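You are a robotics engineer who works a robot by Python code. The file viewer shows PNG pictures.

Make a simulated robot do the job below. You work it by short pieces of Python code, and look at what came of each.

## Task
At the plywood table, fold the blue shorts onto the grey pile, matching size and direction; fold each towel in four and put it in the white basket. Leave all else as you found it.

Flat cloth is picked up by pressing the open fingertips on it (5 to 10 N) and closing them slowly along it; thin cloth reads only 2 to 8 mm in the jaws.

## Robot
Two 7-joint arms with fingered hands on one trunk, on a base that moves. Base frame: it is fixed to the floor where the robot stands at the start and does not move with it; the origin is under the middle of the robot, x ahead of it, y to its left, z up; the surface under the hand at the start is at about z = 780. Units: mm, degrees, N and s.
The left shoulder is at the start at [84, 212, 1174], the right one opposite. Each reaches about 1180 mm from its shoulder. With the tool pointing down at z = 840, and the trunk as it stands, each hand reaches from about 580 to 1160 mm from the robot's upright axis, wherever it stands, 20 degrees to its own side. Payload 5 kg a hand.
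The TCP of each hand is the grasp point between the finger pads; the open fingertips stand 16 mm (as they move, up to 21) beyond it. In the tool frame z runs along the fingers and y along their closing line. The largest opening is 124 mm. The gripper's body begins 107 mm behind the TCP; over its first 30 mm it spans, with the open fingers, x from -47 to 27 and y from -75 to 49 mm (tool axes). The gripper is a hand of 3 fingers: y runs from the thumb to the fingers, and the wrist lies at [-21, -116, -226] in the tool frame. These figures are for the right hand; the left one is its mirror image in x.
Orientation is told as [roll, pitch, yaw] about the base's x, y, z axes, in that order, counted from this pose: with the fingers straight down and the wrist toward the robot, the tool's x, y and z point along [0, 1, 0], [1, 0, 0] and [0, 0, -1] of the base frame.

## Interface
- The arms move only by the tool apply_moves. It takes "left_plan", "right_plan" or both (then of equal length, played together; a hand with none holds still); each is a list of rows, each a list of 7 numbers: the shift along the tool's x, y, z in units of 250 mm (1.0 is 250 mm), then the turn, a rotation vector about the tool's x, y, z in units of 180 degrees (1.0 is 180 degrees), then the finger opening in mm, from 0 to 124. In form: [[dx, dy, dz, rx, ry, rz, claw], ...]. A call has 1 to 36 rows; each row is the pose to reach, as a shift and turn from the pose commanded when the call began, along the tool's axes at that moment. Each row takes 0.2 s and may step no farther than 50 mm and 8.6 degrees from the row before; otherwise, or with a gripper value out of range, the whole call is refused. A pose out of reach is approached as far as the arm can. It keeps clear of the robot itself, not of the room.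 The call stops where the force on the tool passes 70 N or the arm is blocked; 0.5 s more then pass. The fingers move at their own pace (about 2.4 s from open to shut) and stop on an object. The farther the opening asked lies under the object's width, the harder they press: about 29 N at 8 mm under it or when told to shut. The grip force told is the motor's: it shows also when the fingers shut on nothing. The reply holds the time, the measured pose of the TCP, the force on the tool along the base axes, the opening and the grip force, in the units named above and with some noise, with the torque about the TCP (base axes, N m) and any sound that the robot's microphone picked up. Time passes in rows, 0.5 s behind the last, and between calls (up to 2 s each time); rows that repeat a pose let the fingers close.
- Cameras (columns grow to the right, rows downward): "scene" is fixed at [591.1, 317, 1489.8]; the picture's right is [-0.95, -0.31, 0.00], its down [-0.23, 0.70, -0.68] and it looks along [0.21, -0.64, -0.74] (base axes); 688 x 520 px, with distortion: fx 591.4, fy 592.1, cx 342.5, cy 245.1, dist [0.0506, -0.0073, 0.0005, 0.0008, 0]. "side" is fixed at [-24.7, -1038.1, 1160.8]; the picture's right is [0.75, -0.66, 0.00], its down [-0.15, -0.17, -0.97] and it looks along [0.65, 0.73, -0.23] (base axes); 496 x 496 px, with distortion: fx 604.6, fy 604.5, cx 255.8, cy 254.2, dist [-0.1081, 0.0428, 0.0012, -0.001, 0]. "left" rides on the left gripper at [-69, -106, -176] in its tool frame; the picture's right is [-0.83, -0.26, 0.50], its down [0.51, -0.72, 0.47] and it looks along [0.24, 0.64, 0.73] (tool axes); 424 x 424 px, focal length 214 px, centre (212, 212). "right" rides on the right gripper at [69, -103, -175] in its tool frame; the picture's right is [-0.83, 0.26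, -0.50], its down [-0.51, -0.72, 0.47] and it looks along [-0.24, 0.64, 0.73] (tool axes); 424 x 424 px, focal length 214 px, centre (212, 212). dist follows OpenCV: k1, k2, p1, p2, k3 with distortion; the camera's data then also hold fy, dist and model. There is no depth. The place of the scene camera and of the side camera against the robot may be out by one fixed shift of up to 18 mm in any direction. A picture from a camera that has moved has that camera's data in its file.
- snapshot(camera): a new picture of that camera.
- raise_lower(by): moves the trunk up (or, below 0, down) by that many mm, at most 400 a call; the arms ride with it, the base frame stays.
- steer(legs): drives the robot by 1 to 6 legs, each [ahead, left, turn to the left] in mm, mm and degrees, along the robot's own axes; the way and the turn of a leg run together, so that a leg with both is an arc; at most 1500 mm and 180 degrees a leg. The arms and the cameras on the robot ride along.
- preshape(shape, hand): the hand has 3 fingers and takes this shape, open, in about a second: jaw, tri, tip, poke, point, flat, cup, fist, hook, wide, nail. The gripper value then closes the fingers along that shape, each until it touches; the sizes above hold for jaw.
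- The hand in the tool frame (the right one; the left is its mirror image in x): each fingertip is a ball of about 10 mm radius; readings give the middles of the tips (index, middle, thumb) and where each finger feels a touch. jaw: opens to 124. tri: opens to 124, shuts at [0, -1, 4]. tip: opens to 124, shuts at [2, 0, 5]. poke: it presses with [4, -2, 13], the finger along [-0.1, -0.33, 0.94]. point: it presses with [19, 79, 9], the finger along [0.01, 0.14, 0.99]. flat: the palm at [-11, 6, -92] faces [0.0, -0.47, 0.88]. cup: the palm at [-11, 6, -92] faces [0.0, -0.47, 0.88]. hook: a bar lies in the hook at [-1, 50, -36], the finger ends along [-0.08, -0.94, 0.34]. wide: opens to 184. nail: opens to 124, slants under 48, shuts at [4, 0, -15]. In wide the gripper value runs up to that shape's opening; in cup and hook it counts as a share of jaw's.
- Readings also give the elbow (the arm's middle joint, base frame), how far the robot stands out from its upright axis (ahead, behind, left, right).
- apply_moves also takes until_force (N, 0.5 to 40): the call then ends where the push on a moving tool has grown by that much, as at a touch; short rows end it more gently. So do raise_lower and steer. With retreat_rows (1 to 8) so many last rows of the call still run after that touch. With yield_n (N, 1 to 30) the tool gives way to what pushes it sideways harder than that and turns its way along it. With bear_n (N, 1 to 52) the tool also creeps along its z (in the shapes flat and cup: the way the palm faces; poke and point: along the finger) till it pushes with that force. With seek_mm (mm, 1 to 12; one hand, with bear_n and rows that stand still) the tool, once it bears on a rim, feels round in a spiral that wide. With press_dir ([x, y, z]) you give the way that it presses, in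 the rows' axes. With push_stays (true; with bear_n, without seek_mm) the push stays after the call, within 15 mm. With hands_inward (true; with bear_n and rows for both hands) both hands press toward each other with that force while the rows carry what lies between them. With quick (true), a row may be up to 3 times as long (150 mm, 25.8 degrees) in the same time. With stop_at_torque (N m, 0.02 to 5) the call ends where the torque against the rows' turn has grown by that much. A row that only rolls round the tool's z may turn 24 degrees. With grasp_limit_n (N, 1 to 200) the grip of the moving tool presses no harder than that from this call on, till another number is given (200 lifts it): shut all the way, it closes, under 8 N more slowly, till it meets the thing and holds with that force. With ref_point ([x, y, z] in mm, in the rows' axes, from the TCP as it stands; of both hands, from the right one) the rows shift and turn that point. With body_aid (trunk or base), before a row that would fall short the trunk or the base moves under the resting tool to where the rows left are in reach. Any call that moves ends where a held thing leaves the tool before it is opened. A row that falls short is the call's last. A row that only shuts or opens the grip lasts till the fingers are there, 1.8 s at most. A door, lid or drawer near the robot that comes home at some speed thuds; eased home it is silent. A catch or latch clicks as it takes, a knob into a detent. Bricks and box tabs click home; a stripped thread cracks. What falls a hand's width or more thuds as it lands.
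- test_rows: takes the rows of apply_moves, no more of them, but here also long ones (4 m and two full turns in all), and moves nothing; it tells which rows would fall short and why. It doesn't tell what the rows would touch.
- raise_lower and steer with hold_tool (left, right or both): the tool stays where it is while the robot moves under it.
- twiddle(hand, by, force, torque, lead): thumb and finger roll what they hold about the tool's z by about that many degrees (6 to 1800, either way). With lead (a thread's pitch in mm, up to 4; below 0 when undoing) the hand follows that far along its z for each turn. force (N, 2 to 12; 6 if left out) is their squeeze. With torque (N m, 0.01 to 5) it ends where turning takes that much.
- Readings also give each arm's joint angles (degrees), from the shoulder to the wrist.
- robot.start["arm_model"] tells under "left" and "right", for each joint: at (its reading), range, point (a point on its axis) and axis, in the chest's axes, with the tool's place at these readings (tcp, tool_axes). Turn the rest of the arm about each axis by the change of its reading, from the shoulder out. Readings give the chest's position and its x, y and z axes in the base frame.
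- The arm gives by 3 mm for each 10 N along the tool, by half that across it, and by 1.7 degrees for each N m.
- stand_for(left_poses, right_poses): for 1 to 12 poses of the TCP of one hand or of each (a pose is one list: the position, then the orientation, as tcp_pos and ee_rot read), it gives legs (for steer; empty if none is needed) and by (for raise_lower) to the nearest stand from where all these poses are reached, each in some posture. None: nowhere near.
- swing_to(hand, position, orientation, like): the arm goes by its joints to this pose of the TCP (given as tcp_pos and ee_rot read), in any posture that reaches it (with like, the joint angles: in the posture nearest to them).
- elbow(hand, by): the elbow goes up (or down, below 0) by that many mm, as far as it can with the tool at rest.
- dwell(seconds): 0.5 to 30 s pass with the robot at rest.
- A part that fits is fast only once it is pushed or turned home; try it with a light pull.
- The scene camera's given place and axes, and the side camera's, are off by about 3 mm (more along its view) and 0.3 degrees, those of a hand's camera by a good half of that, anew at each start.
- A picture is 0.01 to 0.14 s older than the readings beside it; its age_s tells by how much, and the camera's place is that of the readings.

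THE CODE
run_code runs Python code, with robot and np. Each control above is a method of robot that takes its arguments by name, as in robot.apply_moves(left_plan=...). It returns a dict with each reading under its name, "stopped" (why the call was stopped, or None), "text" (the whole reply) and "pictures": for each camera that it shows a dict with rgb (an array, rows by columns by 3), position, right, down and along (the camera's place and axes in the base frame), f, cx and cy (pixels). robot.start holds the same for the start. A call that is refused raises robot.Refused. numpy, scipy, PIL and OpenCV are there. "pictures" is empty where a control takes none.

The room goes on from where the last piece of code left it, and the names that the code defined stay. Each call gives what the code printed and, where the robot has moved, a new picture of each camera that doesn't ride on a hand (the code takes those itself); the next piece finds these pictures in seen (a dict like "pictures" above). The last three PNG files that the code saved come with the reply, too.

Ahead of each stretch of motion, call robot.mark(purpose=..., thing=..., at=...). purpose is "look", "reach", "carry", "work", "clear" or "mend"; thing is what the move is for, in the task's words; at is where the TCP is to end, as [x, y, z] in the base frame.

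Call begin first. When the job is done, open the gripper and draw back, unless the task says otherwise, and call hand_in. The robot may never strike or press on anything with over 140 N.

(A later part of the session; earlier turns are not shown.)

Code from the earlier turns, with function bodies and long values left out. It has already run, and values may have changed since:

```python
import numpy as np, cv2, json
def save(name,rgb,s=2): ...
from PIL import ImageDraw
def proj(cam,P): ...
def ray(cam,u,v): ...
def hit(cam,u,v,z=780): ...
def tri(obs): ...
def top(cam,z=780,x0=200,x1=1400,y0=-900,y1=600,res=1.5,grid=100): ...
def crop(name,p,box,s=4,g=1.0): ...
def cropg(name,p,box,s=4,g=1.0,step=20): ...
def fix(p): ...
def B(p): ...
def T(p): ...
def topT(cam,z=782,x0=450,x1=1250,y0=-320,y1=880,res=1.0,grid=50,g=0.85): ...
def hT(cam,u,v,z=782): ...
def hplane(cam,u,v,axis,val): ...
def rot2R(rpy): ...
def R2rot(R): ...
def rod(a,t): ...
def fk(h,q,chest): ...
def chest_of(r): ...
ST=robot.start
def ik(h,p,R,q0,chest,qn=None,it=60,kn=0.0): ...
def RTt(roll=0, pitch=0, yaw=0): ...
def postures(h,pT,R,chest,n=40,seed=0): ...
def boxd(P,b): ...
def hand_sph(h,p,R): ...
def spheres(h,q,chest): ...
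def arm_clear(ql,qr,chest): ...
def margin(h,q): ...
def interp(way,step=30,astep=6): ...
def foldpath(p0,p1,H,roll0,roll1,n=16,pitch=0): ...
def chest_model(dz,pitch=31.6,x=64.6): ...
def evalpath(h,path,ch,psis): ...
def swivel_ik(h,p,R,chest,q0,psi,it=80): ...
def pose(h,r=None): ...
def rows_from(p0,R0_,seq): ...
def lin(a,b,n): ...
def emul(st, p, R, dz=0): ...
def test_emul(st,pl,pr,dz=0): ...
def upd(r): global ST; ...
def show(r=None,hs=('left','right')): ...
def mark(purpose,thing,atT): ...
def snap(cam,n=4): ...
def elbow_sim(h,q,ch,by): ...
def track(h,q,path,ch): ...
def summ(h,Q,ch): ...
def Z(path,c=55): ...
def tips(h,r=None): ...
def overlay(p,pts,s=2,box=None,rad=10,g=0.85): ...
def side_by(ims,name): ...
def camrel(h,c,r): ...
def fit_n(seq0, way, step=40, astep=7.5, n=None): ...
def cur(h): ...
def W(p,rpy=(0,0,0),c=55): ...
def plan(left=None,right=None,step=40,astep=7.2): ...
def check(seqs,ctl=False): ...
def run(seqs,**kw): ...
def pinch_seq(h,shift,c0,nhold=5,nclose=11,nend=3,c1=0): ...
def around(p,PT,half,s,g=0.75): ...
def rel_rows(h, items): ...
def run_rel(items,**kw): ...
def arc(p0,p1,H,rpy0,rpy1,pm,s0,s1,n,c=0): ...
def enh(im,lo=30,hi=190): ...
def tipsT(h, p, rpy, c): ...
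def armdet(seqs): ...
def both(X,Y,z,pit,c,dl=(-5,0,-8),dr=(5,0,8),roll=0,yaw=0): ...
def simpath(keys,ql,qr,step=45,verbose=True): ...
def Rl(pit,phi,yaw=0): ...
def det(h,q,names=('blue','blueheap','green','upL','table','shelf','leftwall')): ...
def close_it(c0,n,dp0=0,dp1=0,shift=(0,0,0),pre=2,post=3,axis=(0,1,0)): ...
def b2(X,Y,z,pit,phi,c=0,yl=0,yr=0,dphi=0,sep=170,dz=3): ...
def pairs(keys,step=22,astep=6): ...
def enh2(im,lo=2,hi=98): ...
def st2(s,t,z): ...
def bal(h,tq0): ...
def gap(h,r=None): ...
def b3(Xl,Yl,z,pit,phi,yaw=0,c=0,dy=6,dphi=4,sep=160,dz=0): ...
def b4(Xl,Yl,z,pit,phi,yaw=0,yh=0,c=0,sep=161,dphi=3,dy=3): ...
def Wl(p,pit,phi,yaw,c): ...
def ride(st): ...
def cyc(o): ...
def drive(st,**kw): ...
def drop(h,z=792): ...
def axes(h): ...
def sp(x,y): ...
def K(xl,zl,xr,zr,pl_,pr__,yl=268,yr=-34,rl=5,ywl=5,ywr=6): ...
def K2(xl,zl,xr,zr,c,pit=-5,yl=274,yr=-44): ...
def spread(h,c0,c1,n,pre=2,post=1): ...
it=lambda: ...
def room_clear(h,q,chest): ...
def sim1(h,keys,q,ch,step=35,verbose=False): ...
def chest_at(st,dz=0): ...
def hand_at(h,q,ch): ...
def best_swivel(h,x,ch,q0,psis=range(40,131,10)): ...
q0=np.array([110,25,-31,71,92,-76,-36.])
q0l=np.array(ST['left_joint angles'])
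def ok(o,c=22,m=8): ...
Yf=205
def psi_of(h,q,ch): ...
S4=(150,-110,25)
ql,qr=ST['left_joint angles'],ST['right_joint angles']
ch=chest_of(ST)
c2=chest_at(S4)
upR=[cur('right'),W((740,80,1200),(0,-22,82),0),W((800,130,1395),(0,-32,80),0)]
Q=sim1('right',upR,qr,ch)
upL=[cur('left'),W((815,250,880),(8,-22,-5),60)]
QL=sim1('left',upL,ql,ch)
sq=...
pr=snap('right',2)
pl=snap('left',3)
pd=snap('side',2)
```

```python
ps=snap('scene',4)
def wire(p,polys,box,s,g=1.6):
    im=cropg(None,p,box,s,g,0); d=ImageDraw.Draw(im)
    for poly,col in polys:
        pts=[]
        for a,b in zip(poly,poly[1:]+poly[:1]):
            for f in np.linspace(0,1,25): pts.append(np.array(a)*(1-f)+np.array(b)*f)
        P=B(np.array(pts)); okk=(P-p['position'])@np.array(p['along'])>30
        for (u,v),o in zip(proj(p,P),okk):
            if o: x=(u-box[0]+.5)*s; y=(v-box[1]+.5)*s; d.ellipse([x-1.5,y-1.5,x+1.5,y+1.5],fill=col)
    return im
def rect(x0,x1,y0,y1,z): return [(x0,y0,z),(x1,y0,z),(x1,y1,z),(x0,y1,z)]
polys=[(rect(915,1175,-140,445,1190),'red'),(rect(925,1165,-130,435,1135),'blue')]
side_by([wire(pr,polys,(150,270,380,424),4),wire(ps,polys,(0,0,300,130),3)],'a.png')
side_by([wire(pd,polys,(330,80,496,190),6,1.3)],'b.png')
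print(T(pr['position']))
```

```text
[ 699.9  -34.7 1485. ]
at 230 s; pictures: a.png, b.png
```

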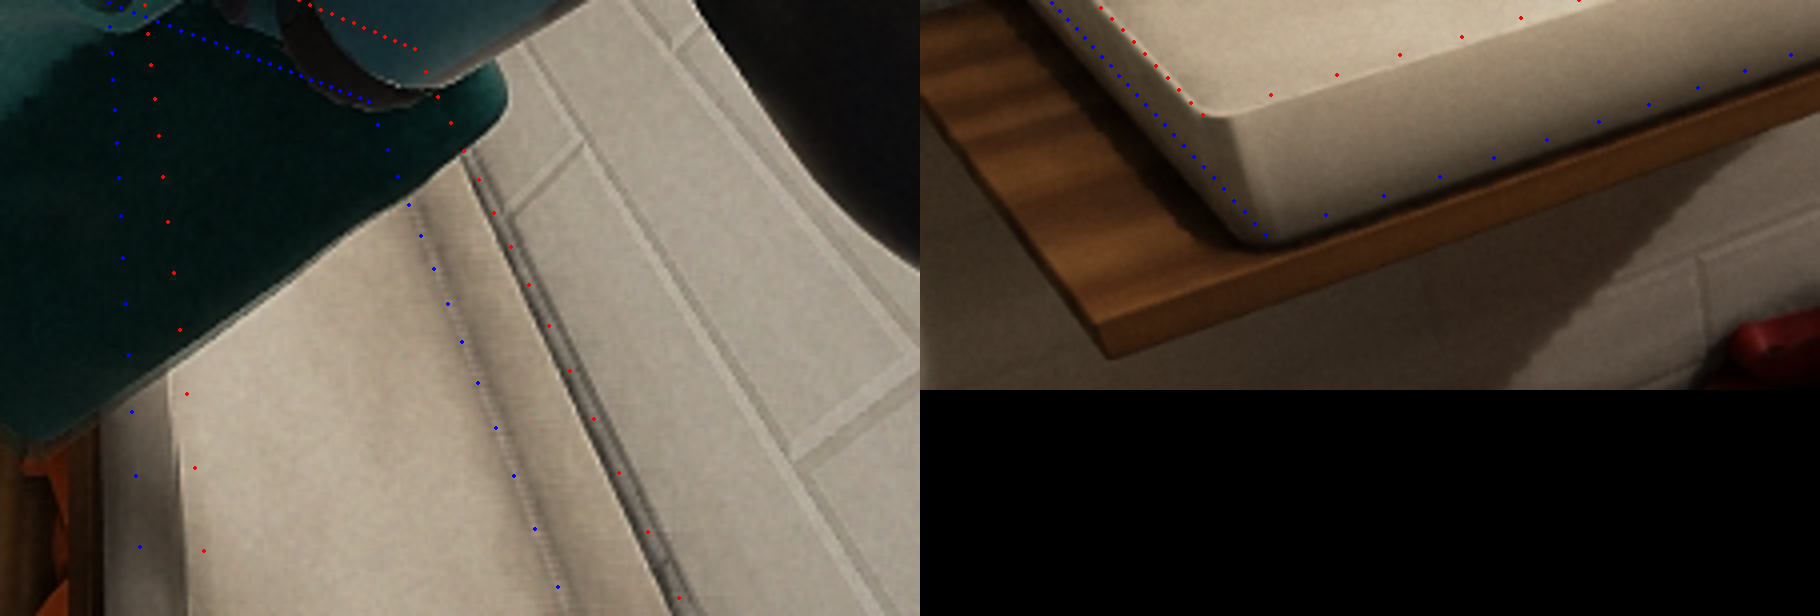

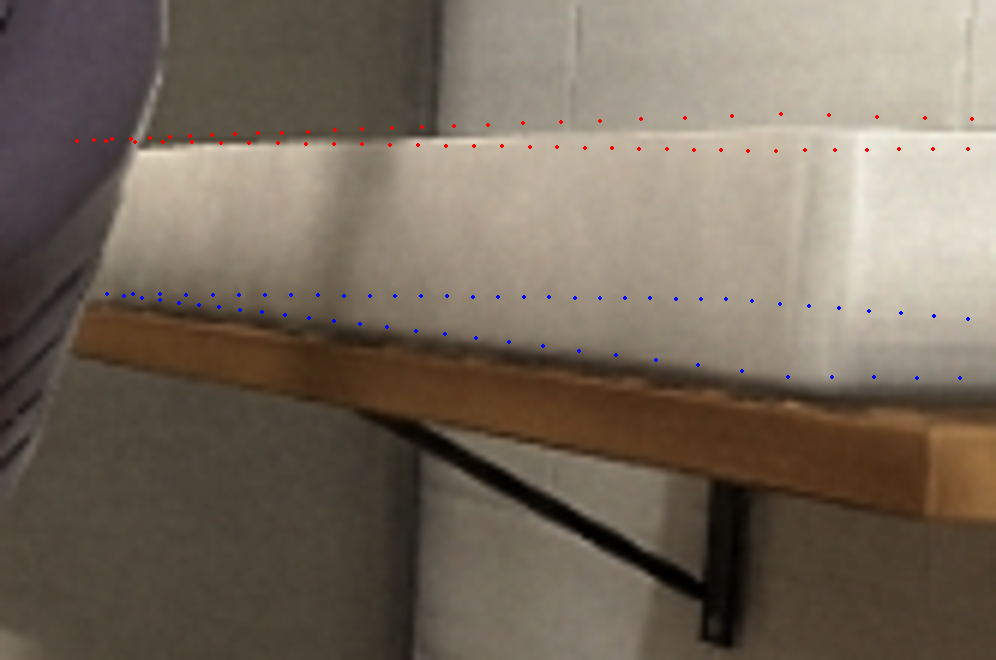

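```python
mark('carry','teal towel to the white basket',(936,168,1395))
r=upd(robot.elbow(hand='right',by=185)); show(r,('right',)); print(psi_of('right',ST['right_joint angles'],chest_of(ST)))
c2=chest_at(S4)
for h in ('left','right'): print(room_clear(h,np.array(ST[h+'_joint angles']),c2))
k=[hand_at('right',np.array(ST['right_joint angles']),c2),W((1020,270,1380),(0,-32,85),0),W((1020,385,1315),(0,-28,88),0),W((1020,335,1280),(0,-26,88),0),W((1020,255,1205),(0,-22,89),0),W((1020,212,1170),(0,-22,90),0),W((1020,150,1170),(0,-20,90),0)]
QQ=sim1('right',k,np.array(ST['right_joint angles']),c2,verbose=True)
```

```text
t 232.8 stopped None base [-73.4, -128.8, -10.2] chest [-10.4, -141.5, 1184.2]
  right T [ 799.9  130.1 1394.8] rpy [ -0.2 -32.1  79.9] F [0.  0.1 0.2] w 10.4 g 29.0 el [ 595. -452. 1357.] q [152.  44. -92.  84. 127. -43. -17.] ('bfront', 241)
89
('pile', 30)
('backwall', 194)
  right 0 margin 18 ('bfront', 28) at 13 end q [134.  42. -90.  73. 132. -54. -42.] el [ 773. -378. 1258.] [0, 3, 6, 8, 11, 13, 15]
      [ 936.  171. 1394.] el [ 732. -413. 1357.] ('backwall', 194) [152.  44. -92.  84. 127. -43. -17.]
      [1020.  270. 1380.] el [ 764. -265. 1339.] ('backwall', 90) [143.  27. -86.  56. 134. -52. -35.]
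      [1020.  385. 1315.] el [ 750. -133. 1319.] ('backwall', 78) [139.  11. -86.  38. 135. -55. -42.]
      [1020.  335. 1280.] el [ 769. -201. 1307.] ('backwall', 78) [138.  20. -88.  50. 133. -53. -39.]
      [1020.  255. 1205.] el [ 781. -286. 1278.] ('bright', 56) [136.  31. -90.  63. 132. -52. -40.]
      [1020.  212. 1170.] el [ 782. -330. 1256.] ('bfront', 28) [133.  36. -90.  69. 132. -51. -42.]
      [1020.  150. 1170.] el [ 773. -378. 1258.] ('bright', 40) [134.  42. -90.  73. 132. -54. -42.]
at 233 s; pictures: scene, side
```

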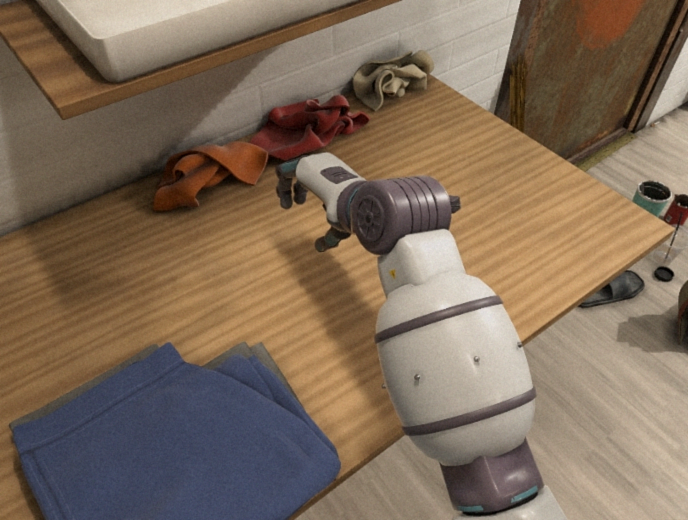

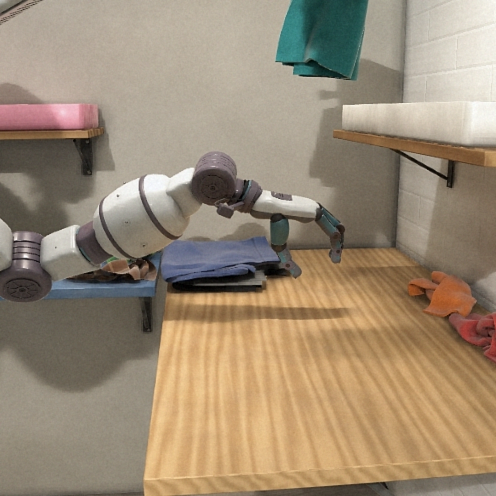

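```python
pd=snap('side',3)
cropg('a.png',pd,(260,0,380,100),9,0.6,10)
print(T(pose('right')[0]))
```

```text
[ 799.9  130.1 1394.8]
at 235 s; pictures: a.png
```

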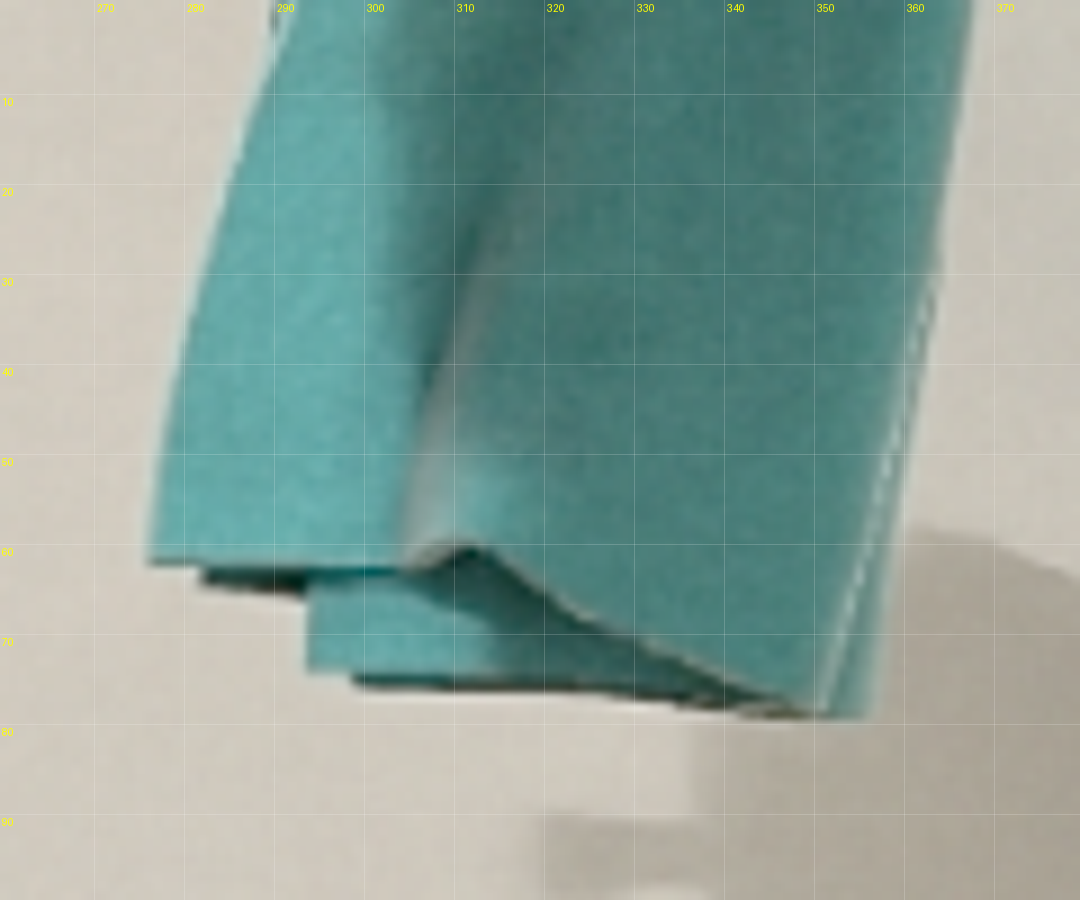

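```python
for nm,(u,v) in {'outer1':(276,62),'outer2':(282,64),'inner1':(294,74),'inner2':(299,76),'fold':(353,79)}.items(): print(nm,hplane(pd,u,v,1,140).round())
drive(S4); print(gap('right'))
pr=snap('right',2); pl=snap('left',3); pd=snap('side',2)
side_by([cropg(None,pr,(0,0,424,424),2,1.2,0),cropg(None,pl,(0,0,424,424),2,0.8,0)],'a.png')
pl_far=pl
```

```text
outer1 [ 723.  140. 1252.]
outer2 [ 733.  140. 1248.]
inner1 [ 753.  140. 1233.]
inner2 [ 761.  140. 1229.]
fold [ 853.  140. 1226.]
t 237.2 stopped None base [59.0, -175.4, -10.3] chest [123.4, -189.4, 1184.5]
  left T [951.6 288.6 880.2] rpy [  8.1 -22.   -4.9] F [ 0.5 -0.4 -1.3] w 60.7 g 0.1 el [370. 395. 861.] q [ 74.  22. -37.  98.  25. -62.  12.] ('pile', 29)
  right T [ 936.4  168.3 1395.4] rpy [  0.  -31.9  80. ] F [-0.3  0.3  0.4] w 10.4 g 29.0 el [ 733. -414. 1357.] q [152.  44. -92.  84. 127. -44. -17.] ('backwall', 193)
stance T [ 148.9 -109.8    0. ] 24.7
[25.3 25.1]
at 238 s; pictures: scene, side, a.png
```

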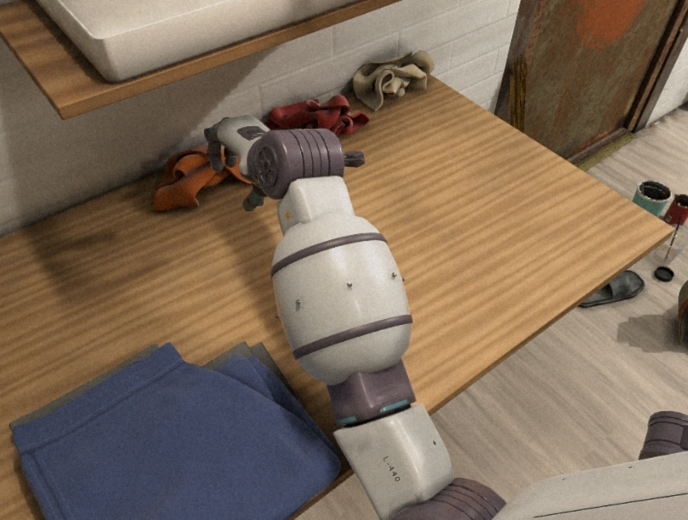

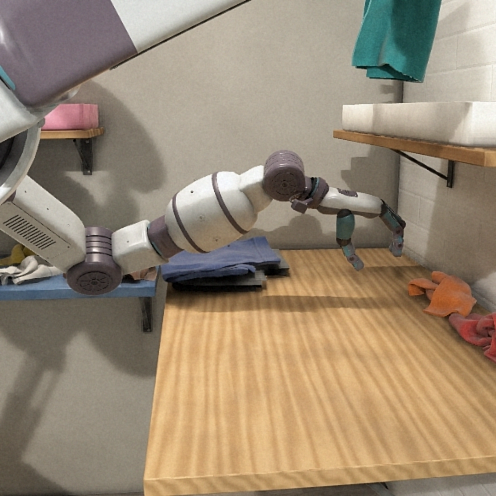

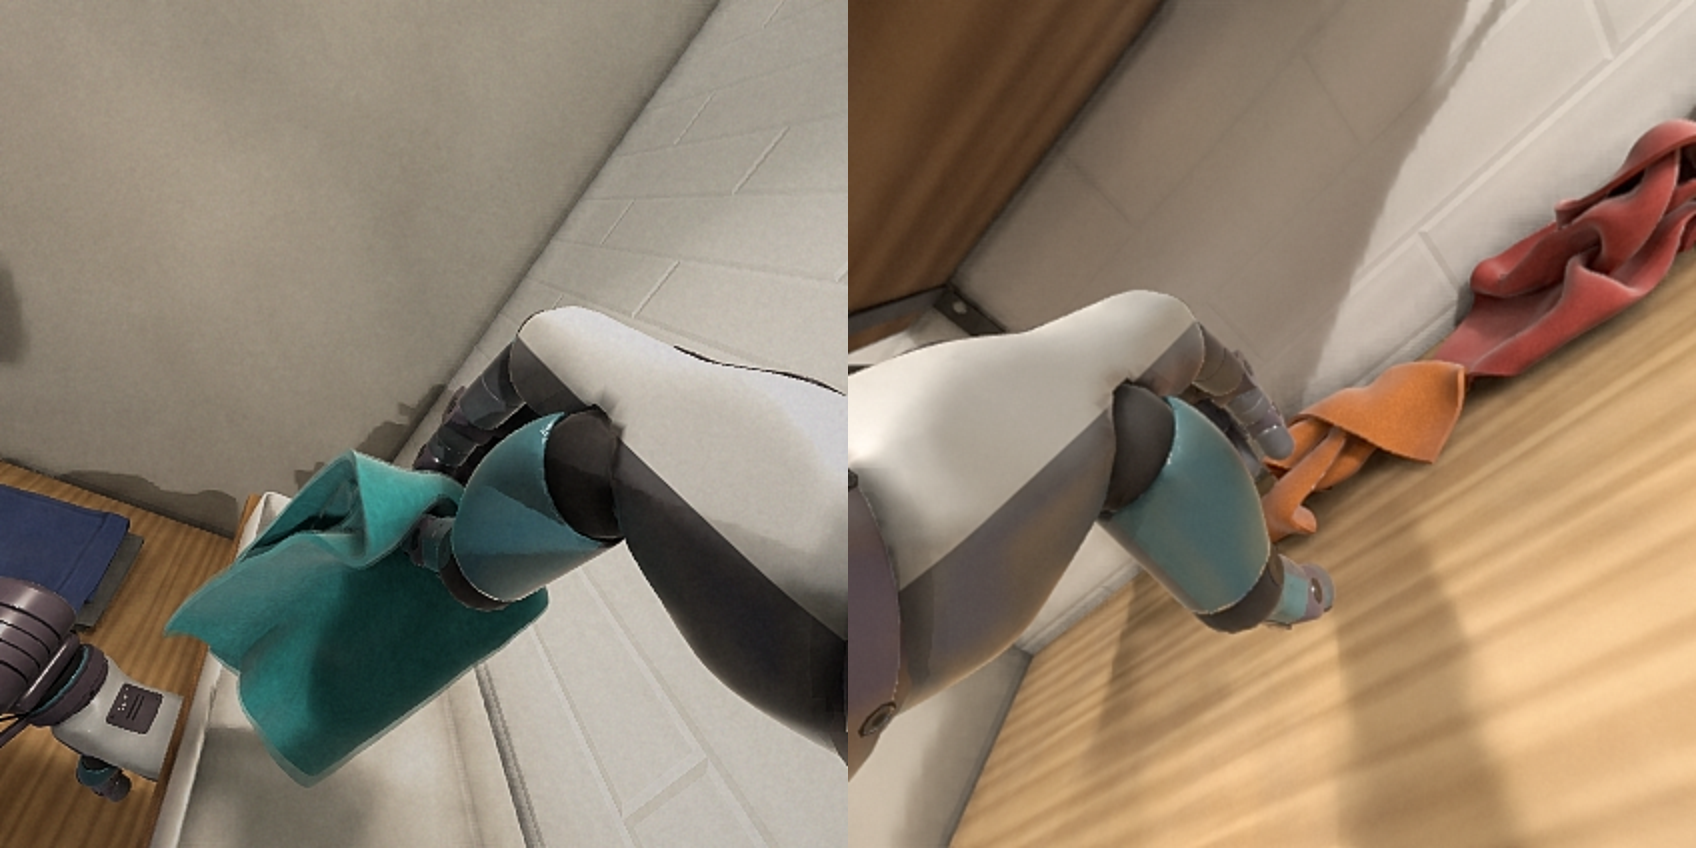

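```python
k=[W((1030,265,1383),(0,-32,85),0),W((1035,380,1318),(0,-28,88),0)]
sq=plan(right=k,step=24); n1=len(sq['right'])
k2=[k[-1],W((1035,372,1300),(0,-27,88),0),W((1035,330,1272),(0,-26,88),0),W((1035,258,1205),(0,-22,89),0),W((1035,215,1175),(0,-22,90),0)]
for a,b,n in zip(k2,k2[1:],(2,3,6,4)): sq['right']+=lin(a,b,n)
check(sq)
mark('carry','teal towel into the white basket',(1035,215,1175))
r=run(sq); print(gap('right'))
pr=snap('right',2); pd=snap('side',2)
side_by([cropg(None,pr,(0,0,424,424),2,1.1,0),around(pd,(1035,250,1180),80,5,1.0)],'a.png')
```

```text
right 29 err 0 margin 20 ('bright', 31) at 28 end q [133.  34. -89.  65. 132. -53. -44.] el [ 784. -316. 1256.]
arms 224
t 244.3 stopped None base [59.1, -175.4, -10.3] chest [124.7, -189.7, 1181.8]
  right T [1035.5  216.1 1174.7] rpy [  0.1 -21.9  90. ] F [0.5 0.5 0.2] w 7.4 g 29.1 el [ 785. -314. 1254.] q [133.  34. -89.  65. 132. -53. -43.] ('bright', 30)
  extra {"right joints allow a turn about the tool's z of": [190.0, -50.0]}
[24.8 23.6]
at 244 s; pictures: scene, side, a.png
```

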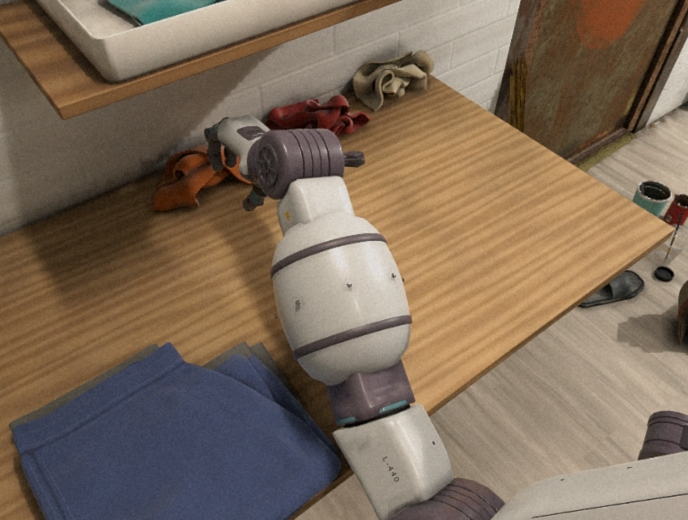

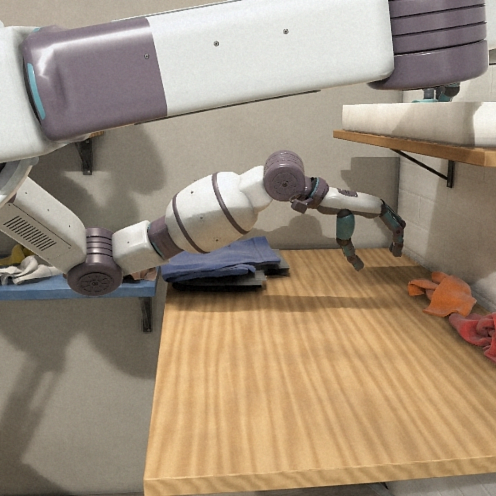

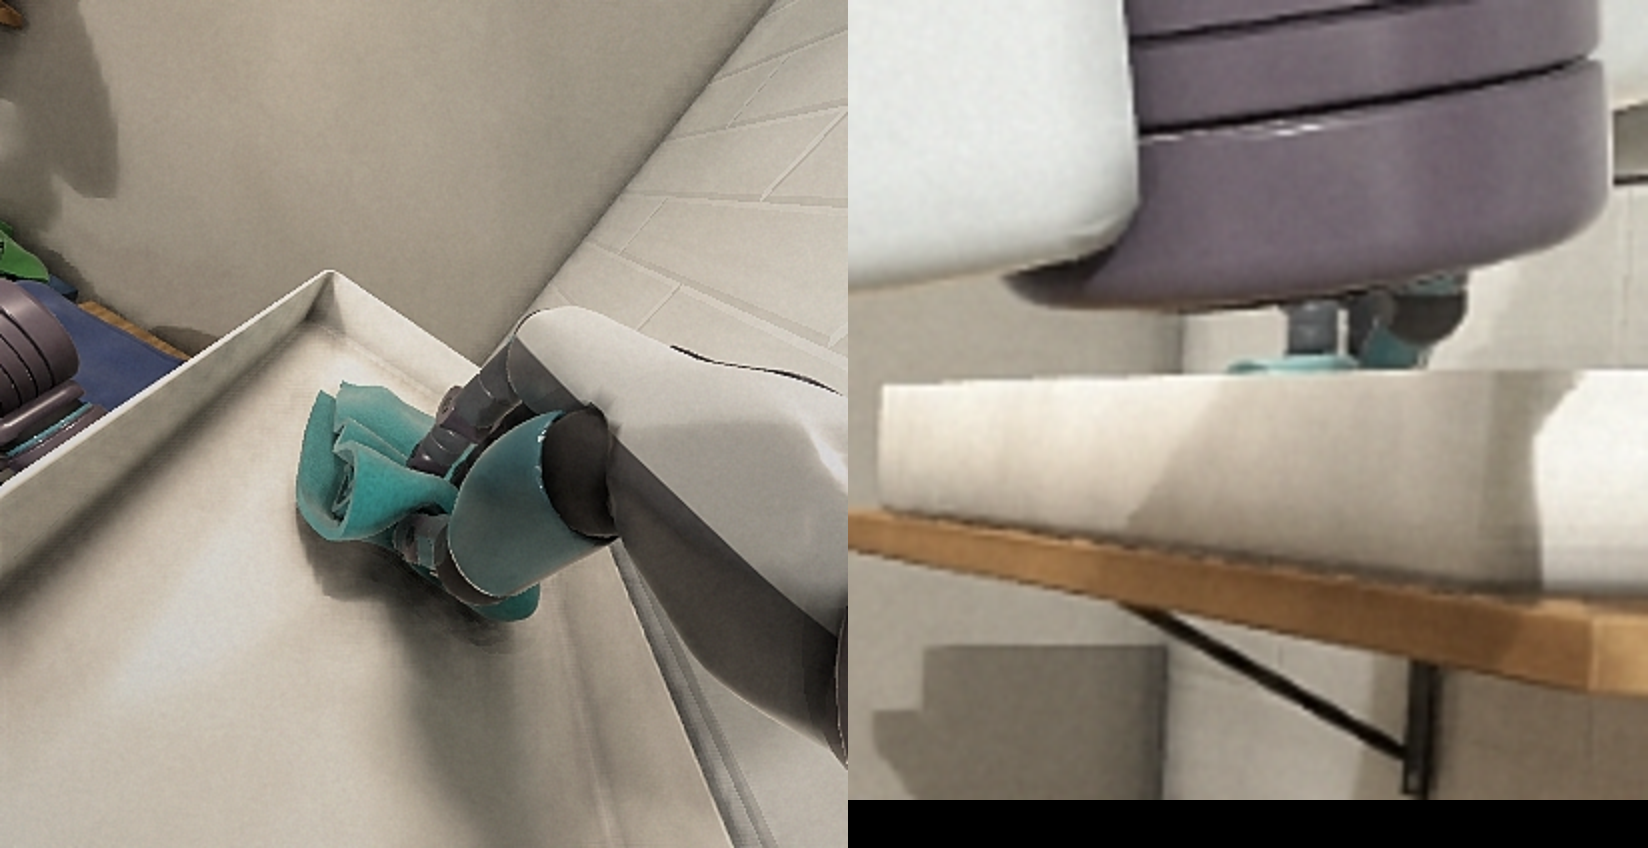

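```python
k2=[cur('right'),W((1035,208,1172),(0,-22,90),15),W((1035,192,1172),(0,-20,90),45),W((1035,150,1172),(0,-18,90),50),W((1030,125,1215),(0,-18,88),55),W((1010,130,1290),(0,-18,85),55)]
sq={'right':[]}
for a,b,n in zip(k2,k2[1:],(3,3,4,2,3)): sq['right']+=lin(a,b,n)
check(sq)
mark('clear','teal towel',(1010,130,1290))
r=run(sq)
pr=snap('right',3); ps=snap('scene',3)
side_by([cropg(None,pr,(0,0,424,424),2,1.1,0),topT(pr,1148,900,1180,50,460,0.5,g=1.1)],'a.png')
```

```text
right 15 err 0 margin 25 ('bright', 27) at 2 end q [145.  41. -91.  71. 129. -60. -31.] el [ 757. -379. 1321.]
arms 222
t 247.8 stopped None base [59.1, -175.4, -10.3] chest [124.0, -189.6, 1184.0]
  right T [1009.4  129.4 1289.4] rpy [ -0.1 -18.1  84.9] F [-0.3  0.5  0.4] w 54.0 g 0.0 el [ 756. -381. 1322.] q [144.  41. -92.  71. 129. -60. -31.] ('backwall', 98)
  extra {"right joints allow a turn about the tool's z of": [190.0, -70.0]}
at 248 s; pictures: scene, side, a.png
```

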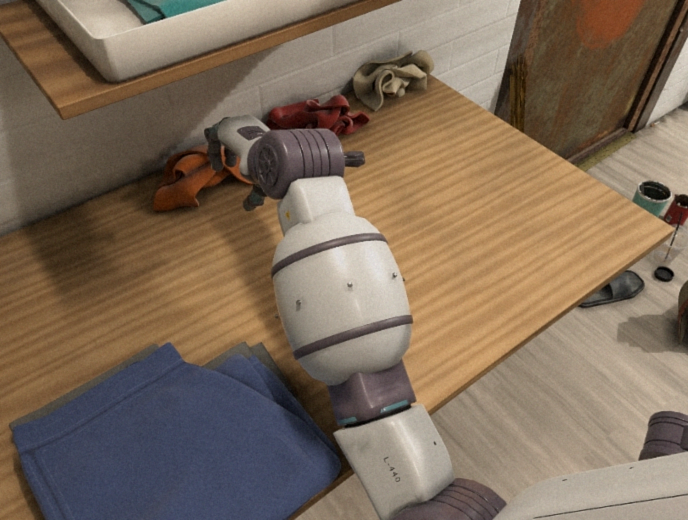

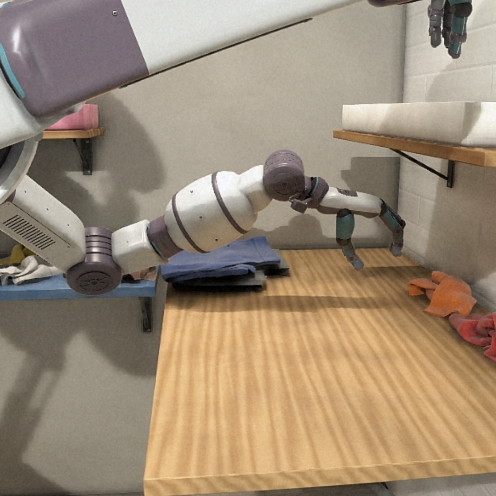

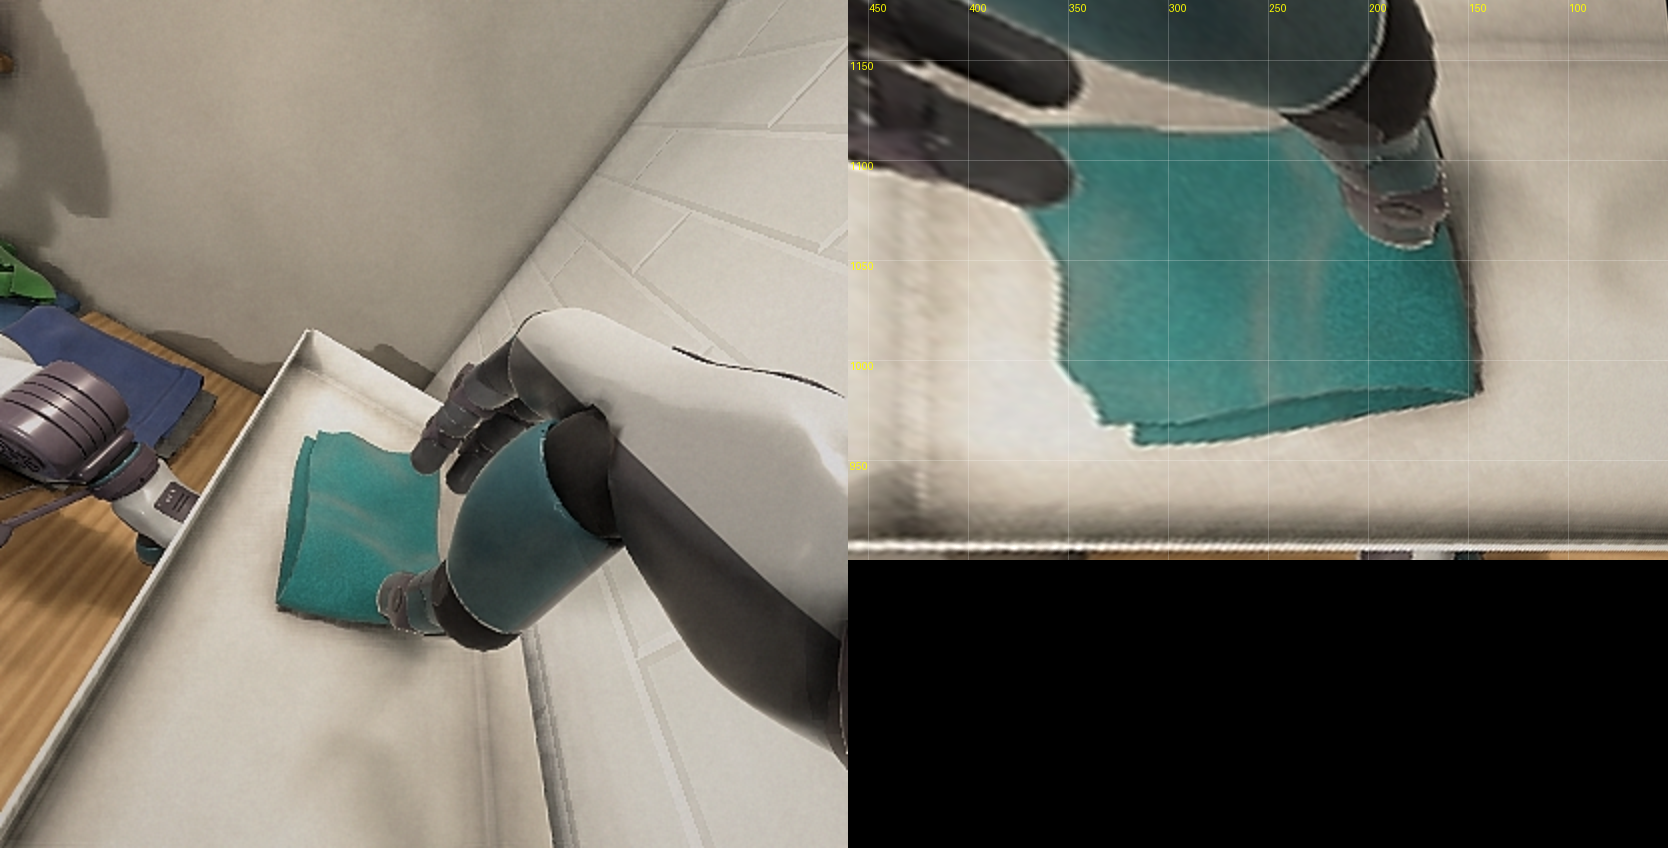

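```python
p0=fix(dict(robot.start['pictures']['scene'])); pl=snap('left',6); ps=snap('scene',6); pd=snap('side',6)
cropg('a.png',p0,(140,85,380,225),7,0.6,10)
cropg('b.png',pl,(195,50,424,290),6,0.7,10)
side_by([cropg(None,pd,(400,260,496,370),8,0.8,10),cropg(None,ps,(340,40,450,120),9,0.7,10)],'c.png')
```

```text
at 248 s; pictures: a.png, b.png, c.png
```

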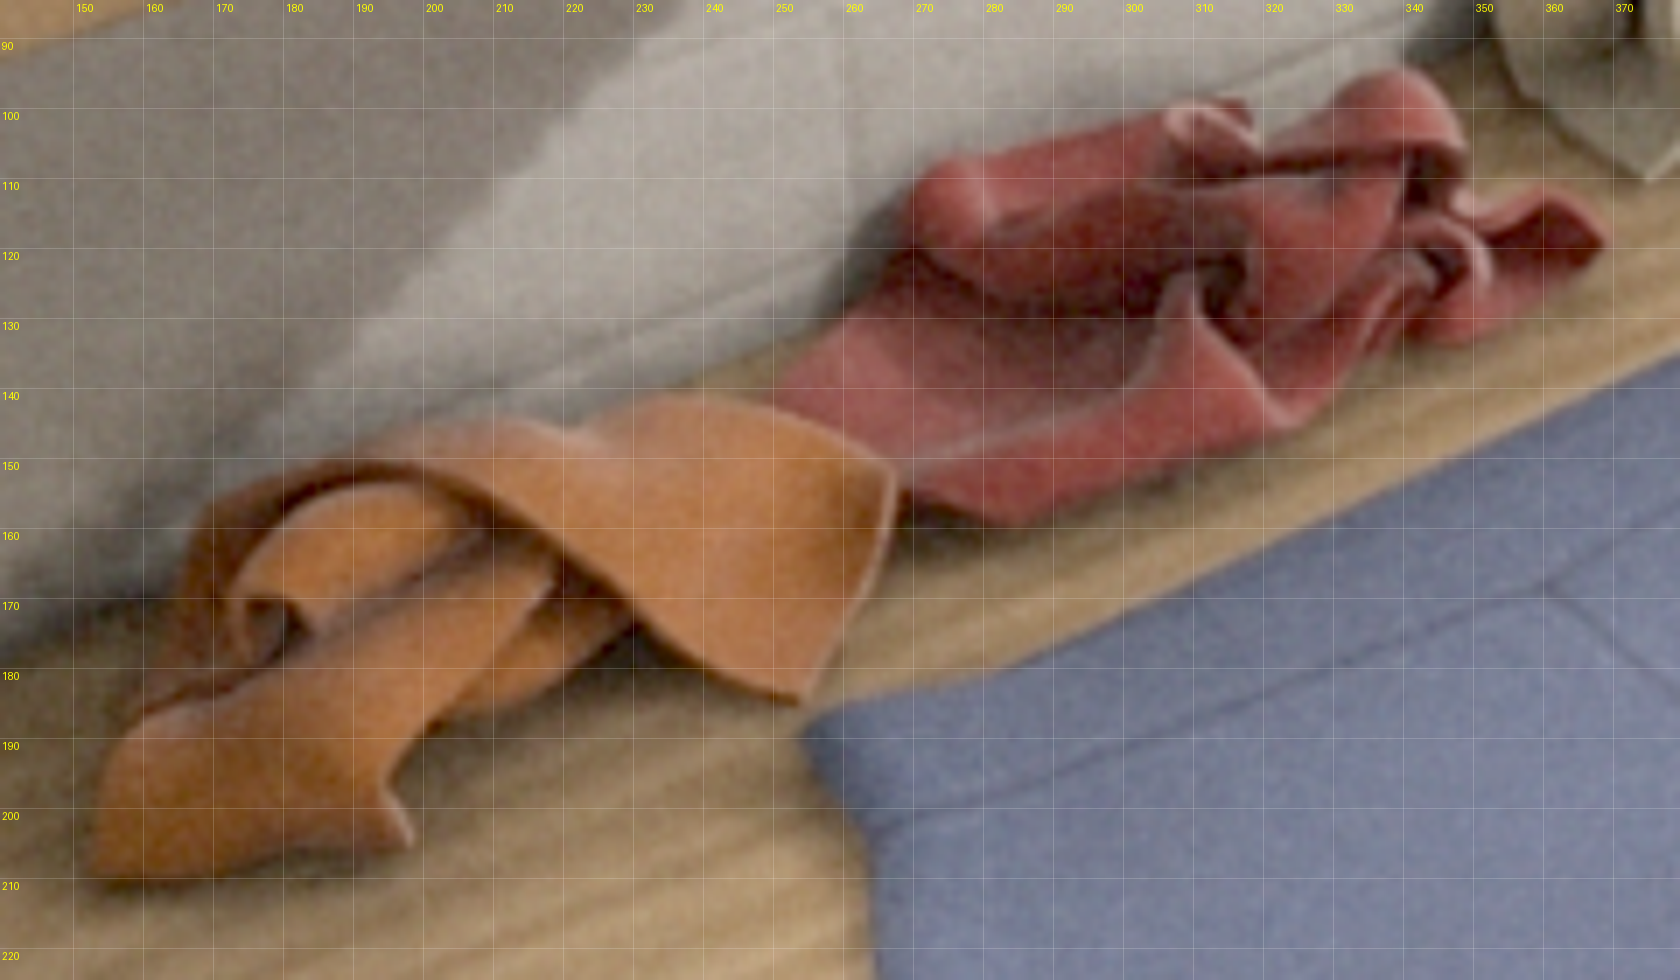

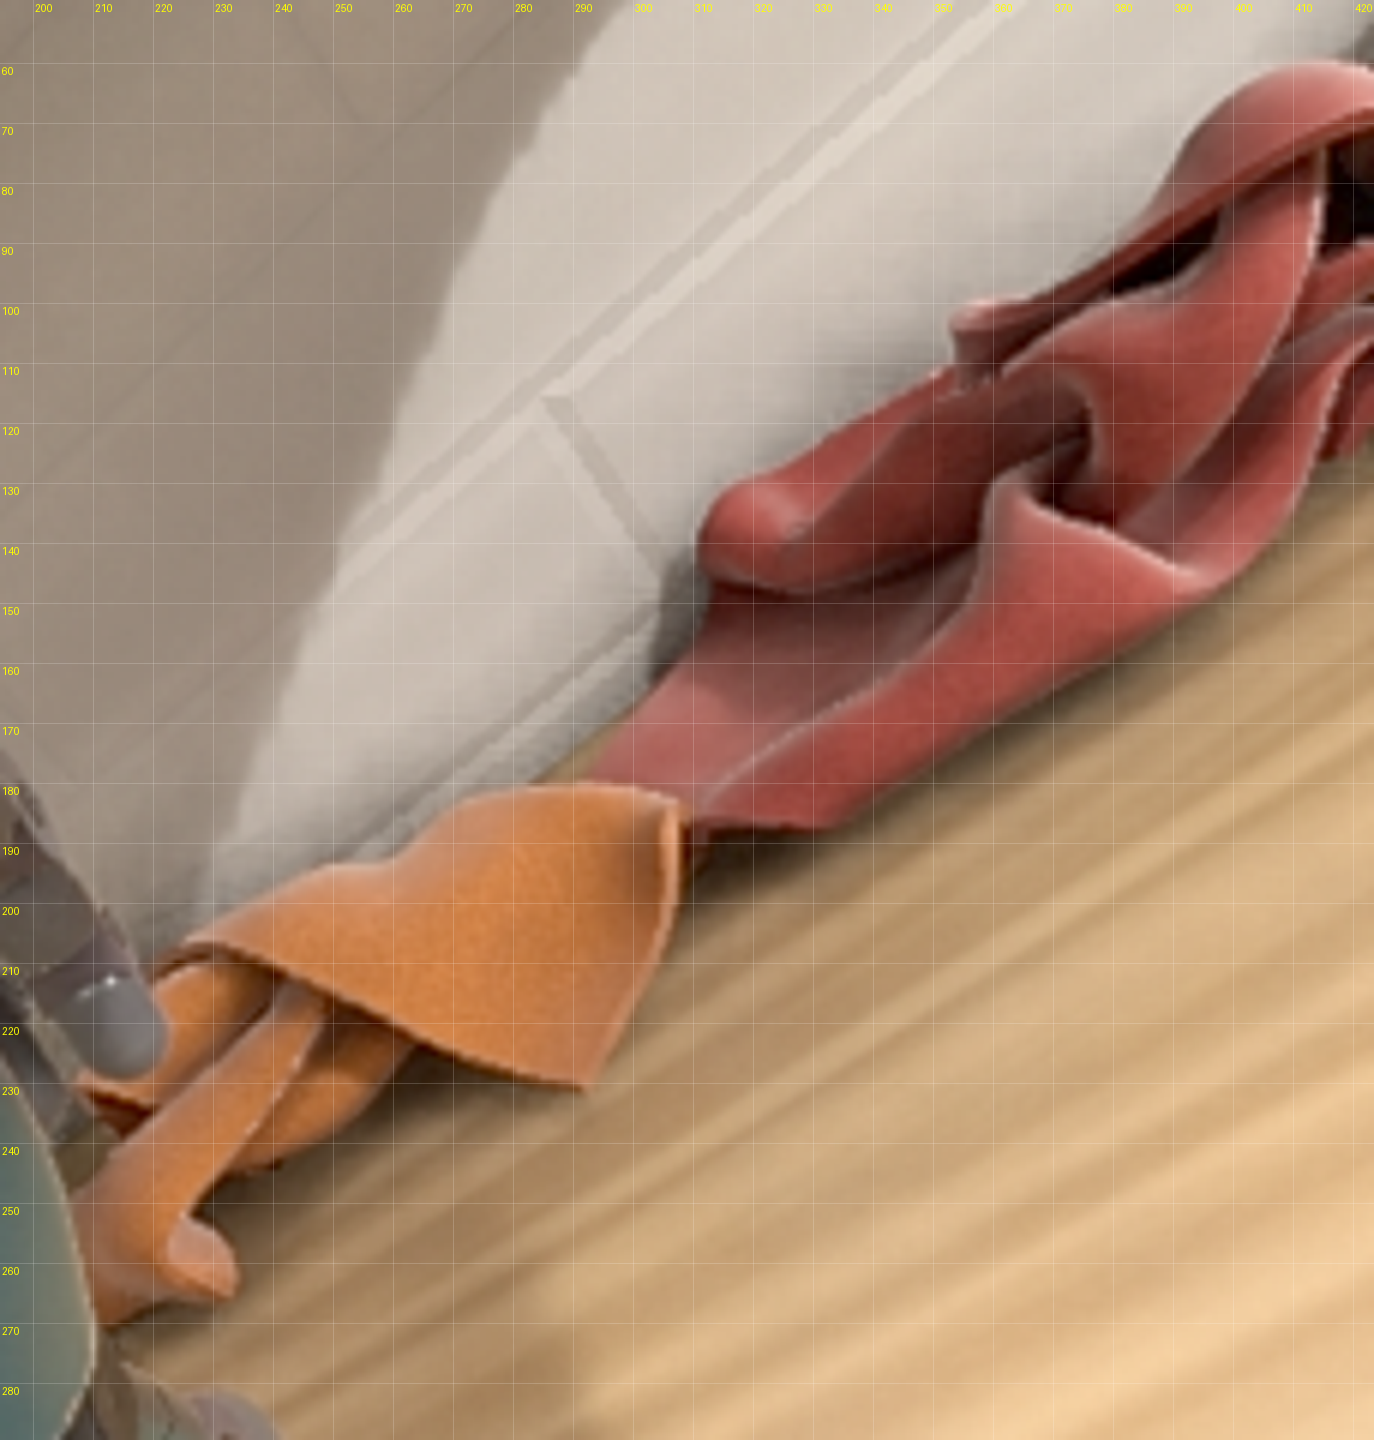

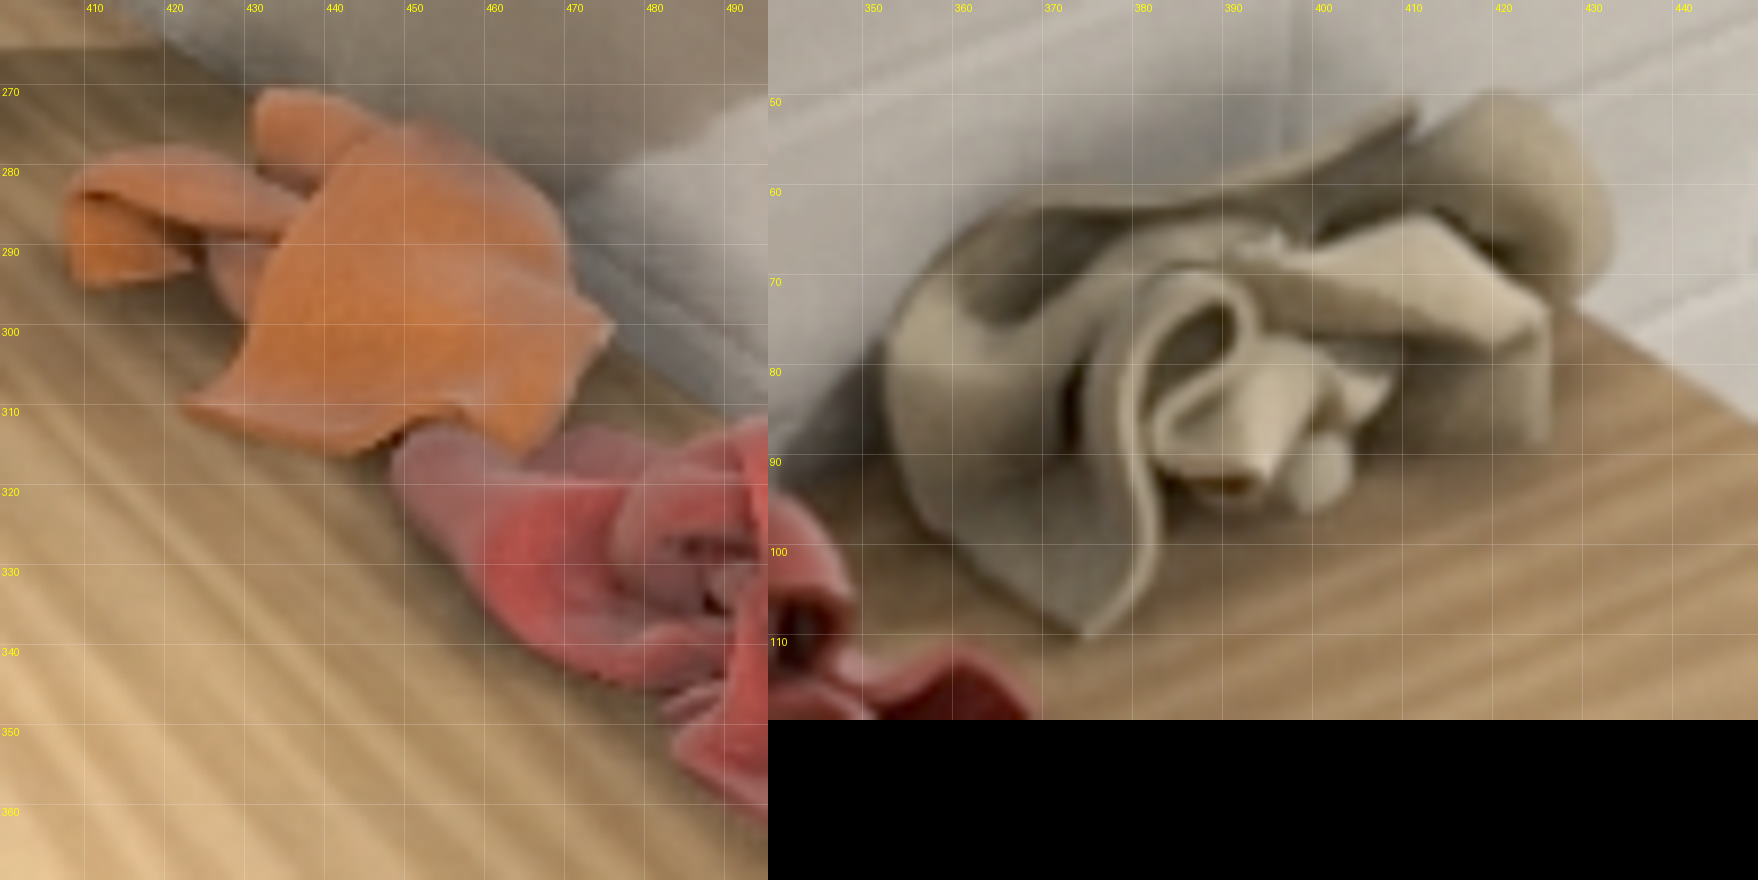

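```python
def t3(name,*obs):
    P,e=tri(list(obs)); print(name,T(P).round(),[list(x) for x in e]); return T(P)
t3('C1',(p0,253.3,184.5),(pl,291.7,231),(pd,422,310.3))
t3('C1 l+side',(pl,291.7,231),(pd,422,310.3))
t3('tipR',(p0,267,152),(pl,307,183),(pd,476,300))
t3('tipR2',(p0,267,152),(pl,307,183))
t3('C2?',(p0,198,205),(pl,233,265),(pd,409,295))
t3('C2?b',(p0,198,205),(pl,233,265))
# edge curves: intersect scene rays with the left camera's edge polyline
def curve_match(c1,pts1,c2,poly2):
    poly=np.array(poly2,float); S=np.concatenate([np.linspace(a,b,30) for a,b in zip(poly,poly[1:])]); out=[]
    for u,v in pts1:
        best=min(((sum(np.hypot(*x) for x in tri([(c1,u,v),(c2,a,b)])[1]),a,b) for a,b in S))
        out.append(T(tri([(c1,u,v),(c2,best[1],best[2])])[0])); print((u,v),out[-1].round(),round(best[0],1))
    return out
print('left edge'); curve_match(p0,[(245,182),(235,176),(225,167),(215,159),(205,153),(192,150)],pd,[(422,310),(428,306),(430,300),(432,294),(436,286),(441,279),(447,275)])
print('right edge'); curve_match(p0,[(257,178),(262,169),(266,160)],pd,[(422,311),(432,314),(443,316),(450,313),(457,311),(464,317),(470,310),(476,300)]);
```

```text
C1 [1037.  227.  781.] [[np.float64(2.5), np.float64(2.3)], [np.float64(-4.4), np.float64(-2.4)], [np.float64(0.3), np.float64(0.7)]]
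C1 l+side [1033.  224.  780.] [[np.float64(-1.6), np.float64(-2.0)], [np.float64(-1.1), np.float64(1.3)]]
tipR [1103.  163.  800.] [[np.float64(-1.2), np.float64(-5.1)], [np.float64(-7.6), np.float64(-7.6)], [np.float64(-8.4), np.float64(10.9)]]
tipR2 [1112.  157.  776.] [[np.float64(-0.1), np.float64(1.3)], [np.float64(-0.3), np.float64(-1.4)]]
C2? [1050.  333.  780.] [[np.float64(2.1), np.float64(2.6)], [np.float64(-3.0), np.float64(-2.2)], [np.float64(0.6), np.float64(0.5)]]
C2?b [1056.  333.  774.] [[np.float64(1.0), np.float64(2.9)], [np.float64(-1.5), np.float64(-2.9)]]
left edge
(245, 182) [1054.  239.  787.] 0.0
(235, 176) [1064.  252.  800.] 0.1
(225, 167) [1077.  262.  818.] 0.2
(215, 159) [1091.  272.  831.] 0.2
(205, 153) [1109.  281.  838.] 0.0
(192, 150) [1121.  298.  838.] 6.0
right edge
(257, 178) [1061.  211.  777.] 0.1
(262, 169) [1071.  193.  782.] 0.2
(266, 160) [1078.  179.  792.] 0.1
at 248 s; pictures: none, as the robot has not moved
```

```python
keys=[(W((1015,250,865),(4,-12,-12),55),W((900,60,1290),(0,-25,65),55)),(W((1076,214,828),(0,-4,-18),50),W((800,-20,1250),(0,-30,45),55))]
sq=pairs(keys,step=24); check(sq); 
Q=sim1('left',[cur('left'),keys[0][0],keys[1][0],W((1080,213,797),(0,-4,-18),50),W((1103,205,797),(0,-4,-18),0)],ST['left_joint angles'],chest_of(ST),verbose=True)
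```

```text
left 12 err 0 margin 27 ('shelf', -9) at 7 end q [ 93.   4. -42.  56.  47. -64. -12.] el [523. 308. 964.]
right 12 err 0 margin 1 ('bfront', 118) at 3 end q [ 169.   72. -108.  135.   67.  -53.   58.] el [ 619. -618. 1300.]
arms 270
  left 0 margin 24 ('shelf', -9) at 3 end q [ 94.   1. -43.  46.  49. -58. -15.] el [543. 280. 978.] [0, 2, 4, 6, 8]
      [952. 289. 880.] el [370. 395. 861.] ('pile', 28) [ 74.  22. -37.  98.  25. -62.  12.]
      [1015.  250.  865.] el [450. 368. 912.] ('shelf', 3) [ 84.  15. -41.  80.  38. -64.   2.]
      [1076.  214.  828.] el [523. 310. 965.] ('shelf', 1) [ 93.   5. -43.  56.  48. -64. -11.]
      [1080.  213.  797.] el [523. 301. 958.] ('shelf', 32) [ 92.   4. -43.  53.  48. -61. -13.]
      [1103.  205.  797.] el [543. 280. 978.] ('backwall', 13) [ 94.   1. -43.  46.  49. -58. -15.]
at 248 s; pictures: none, as the robot has not moved
```

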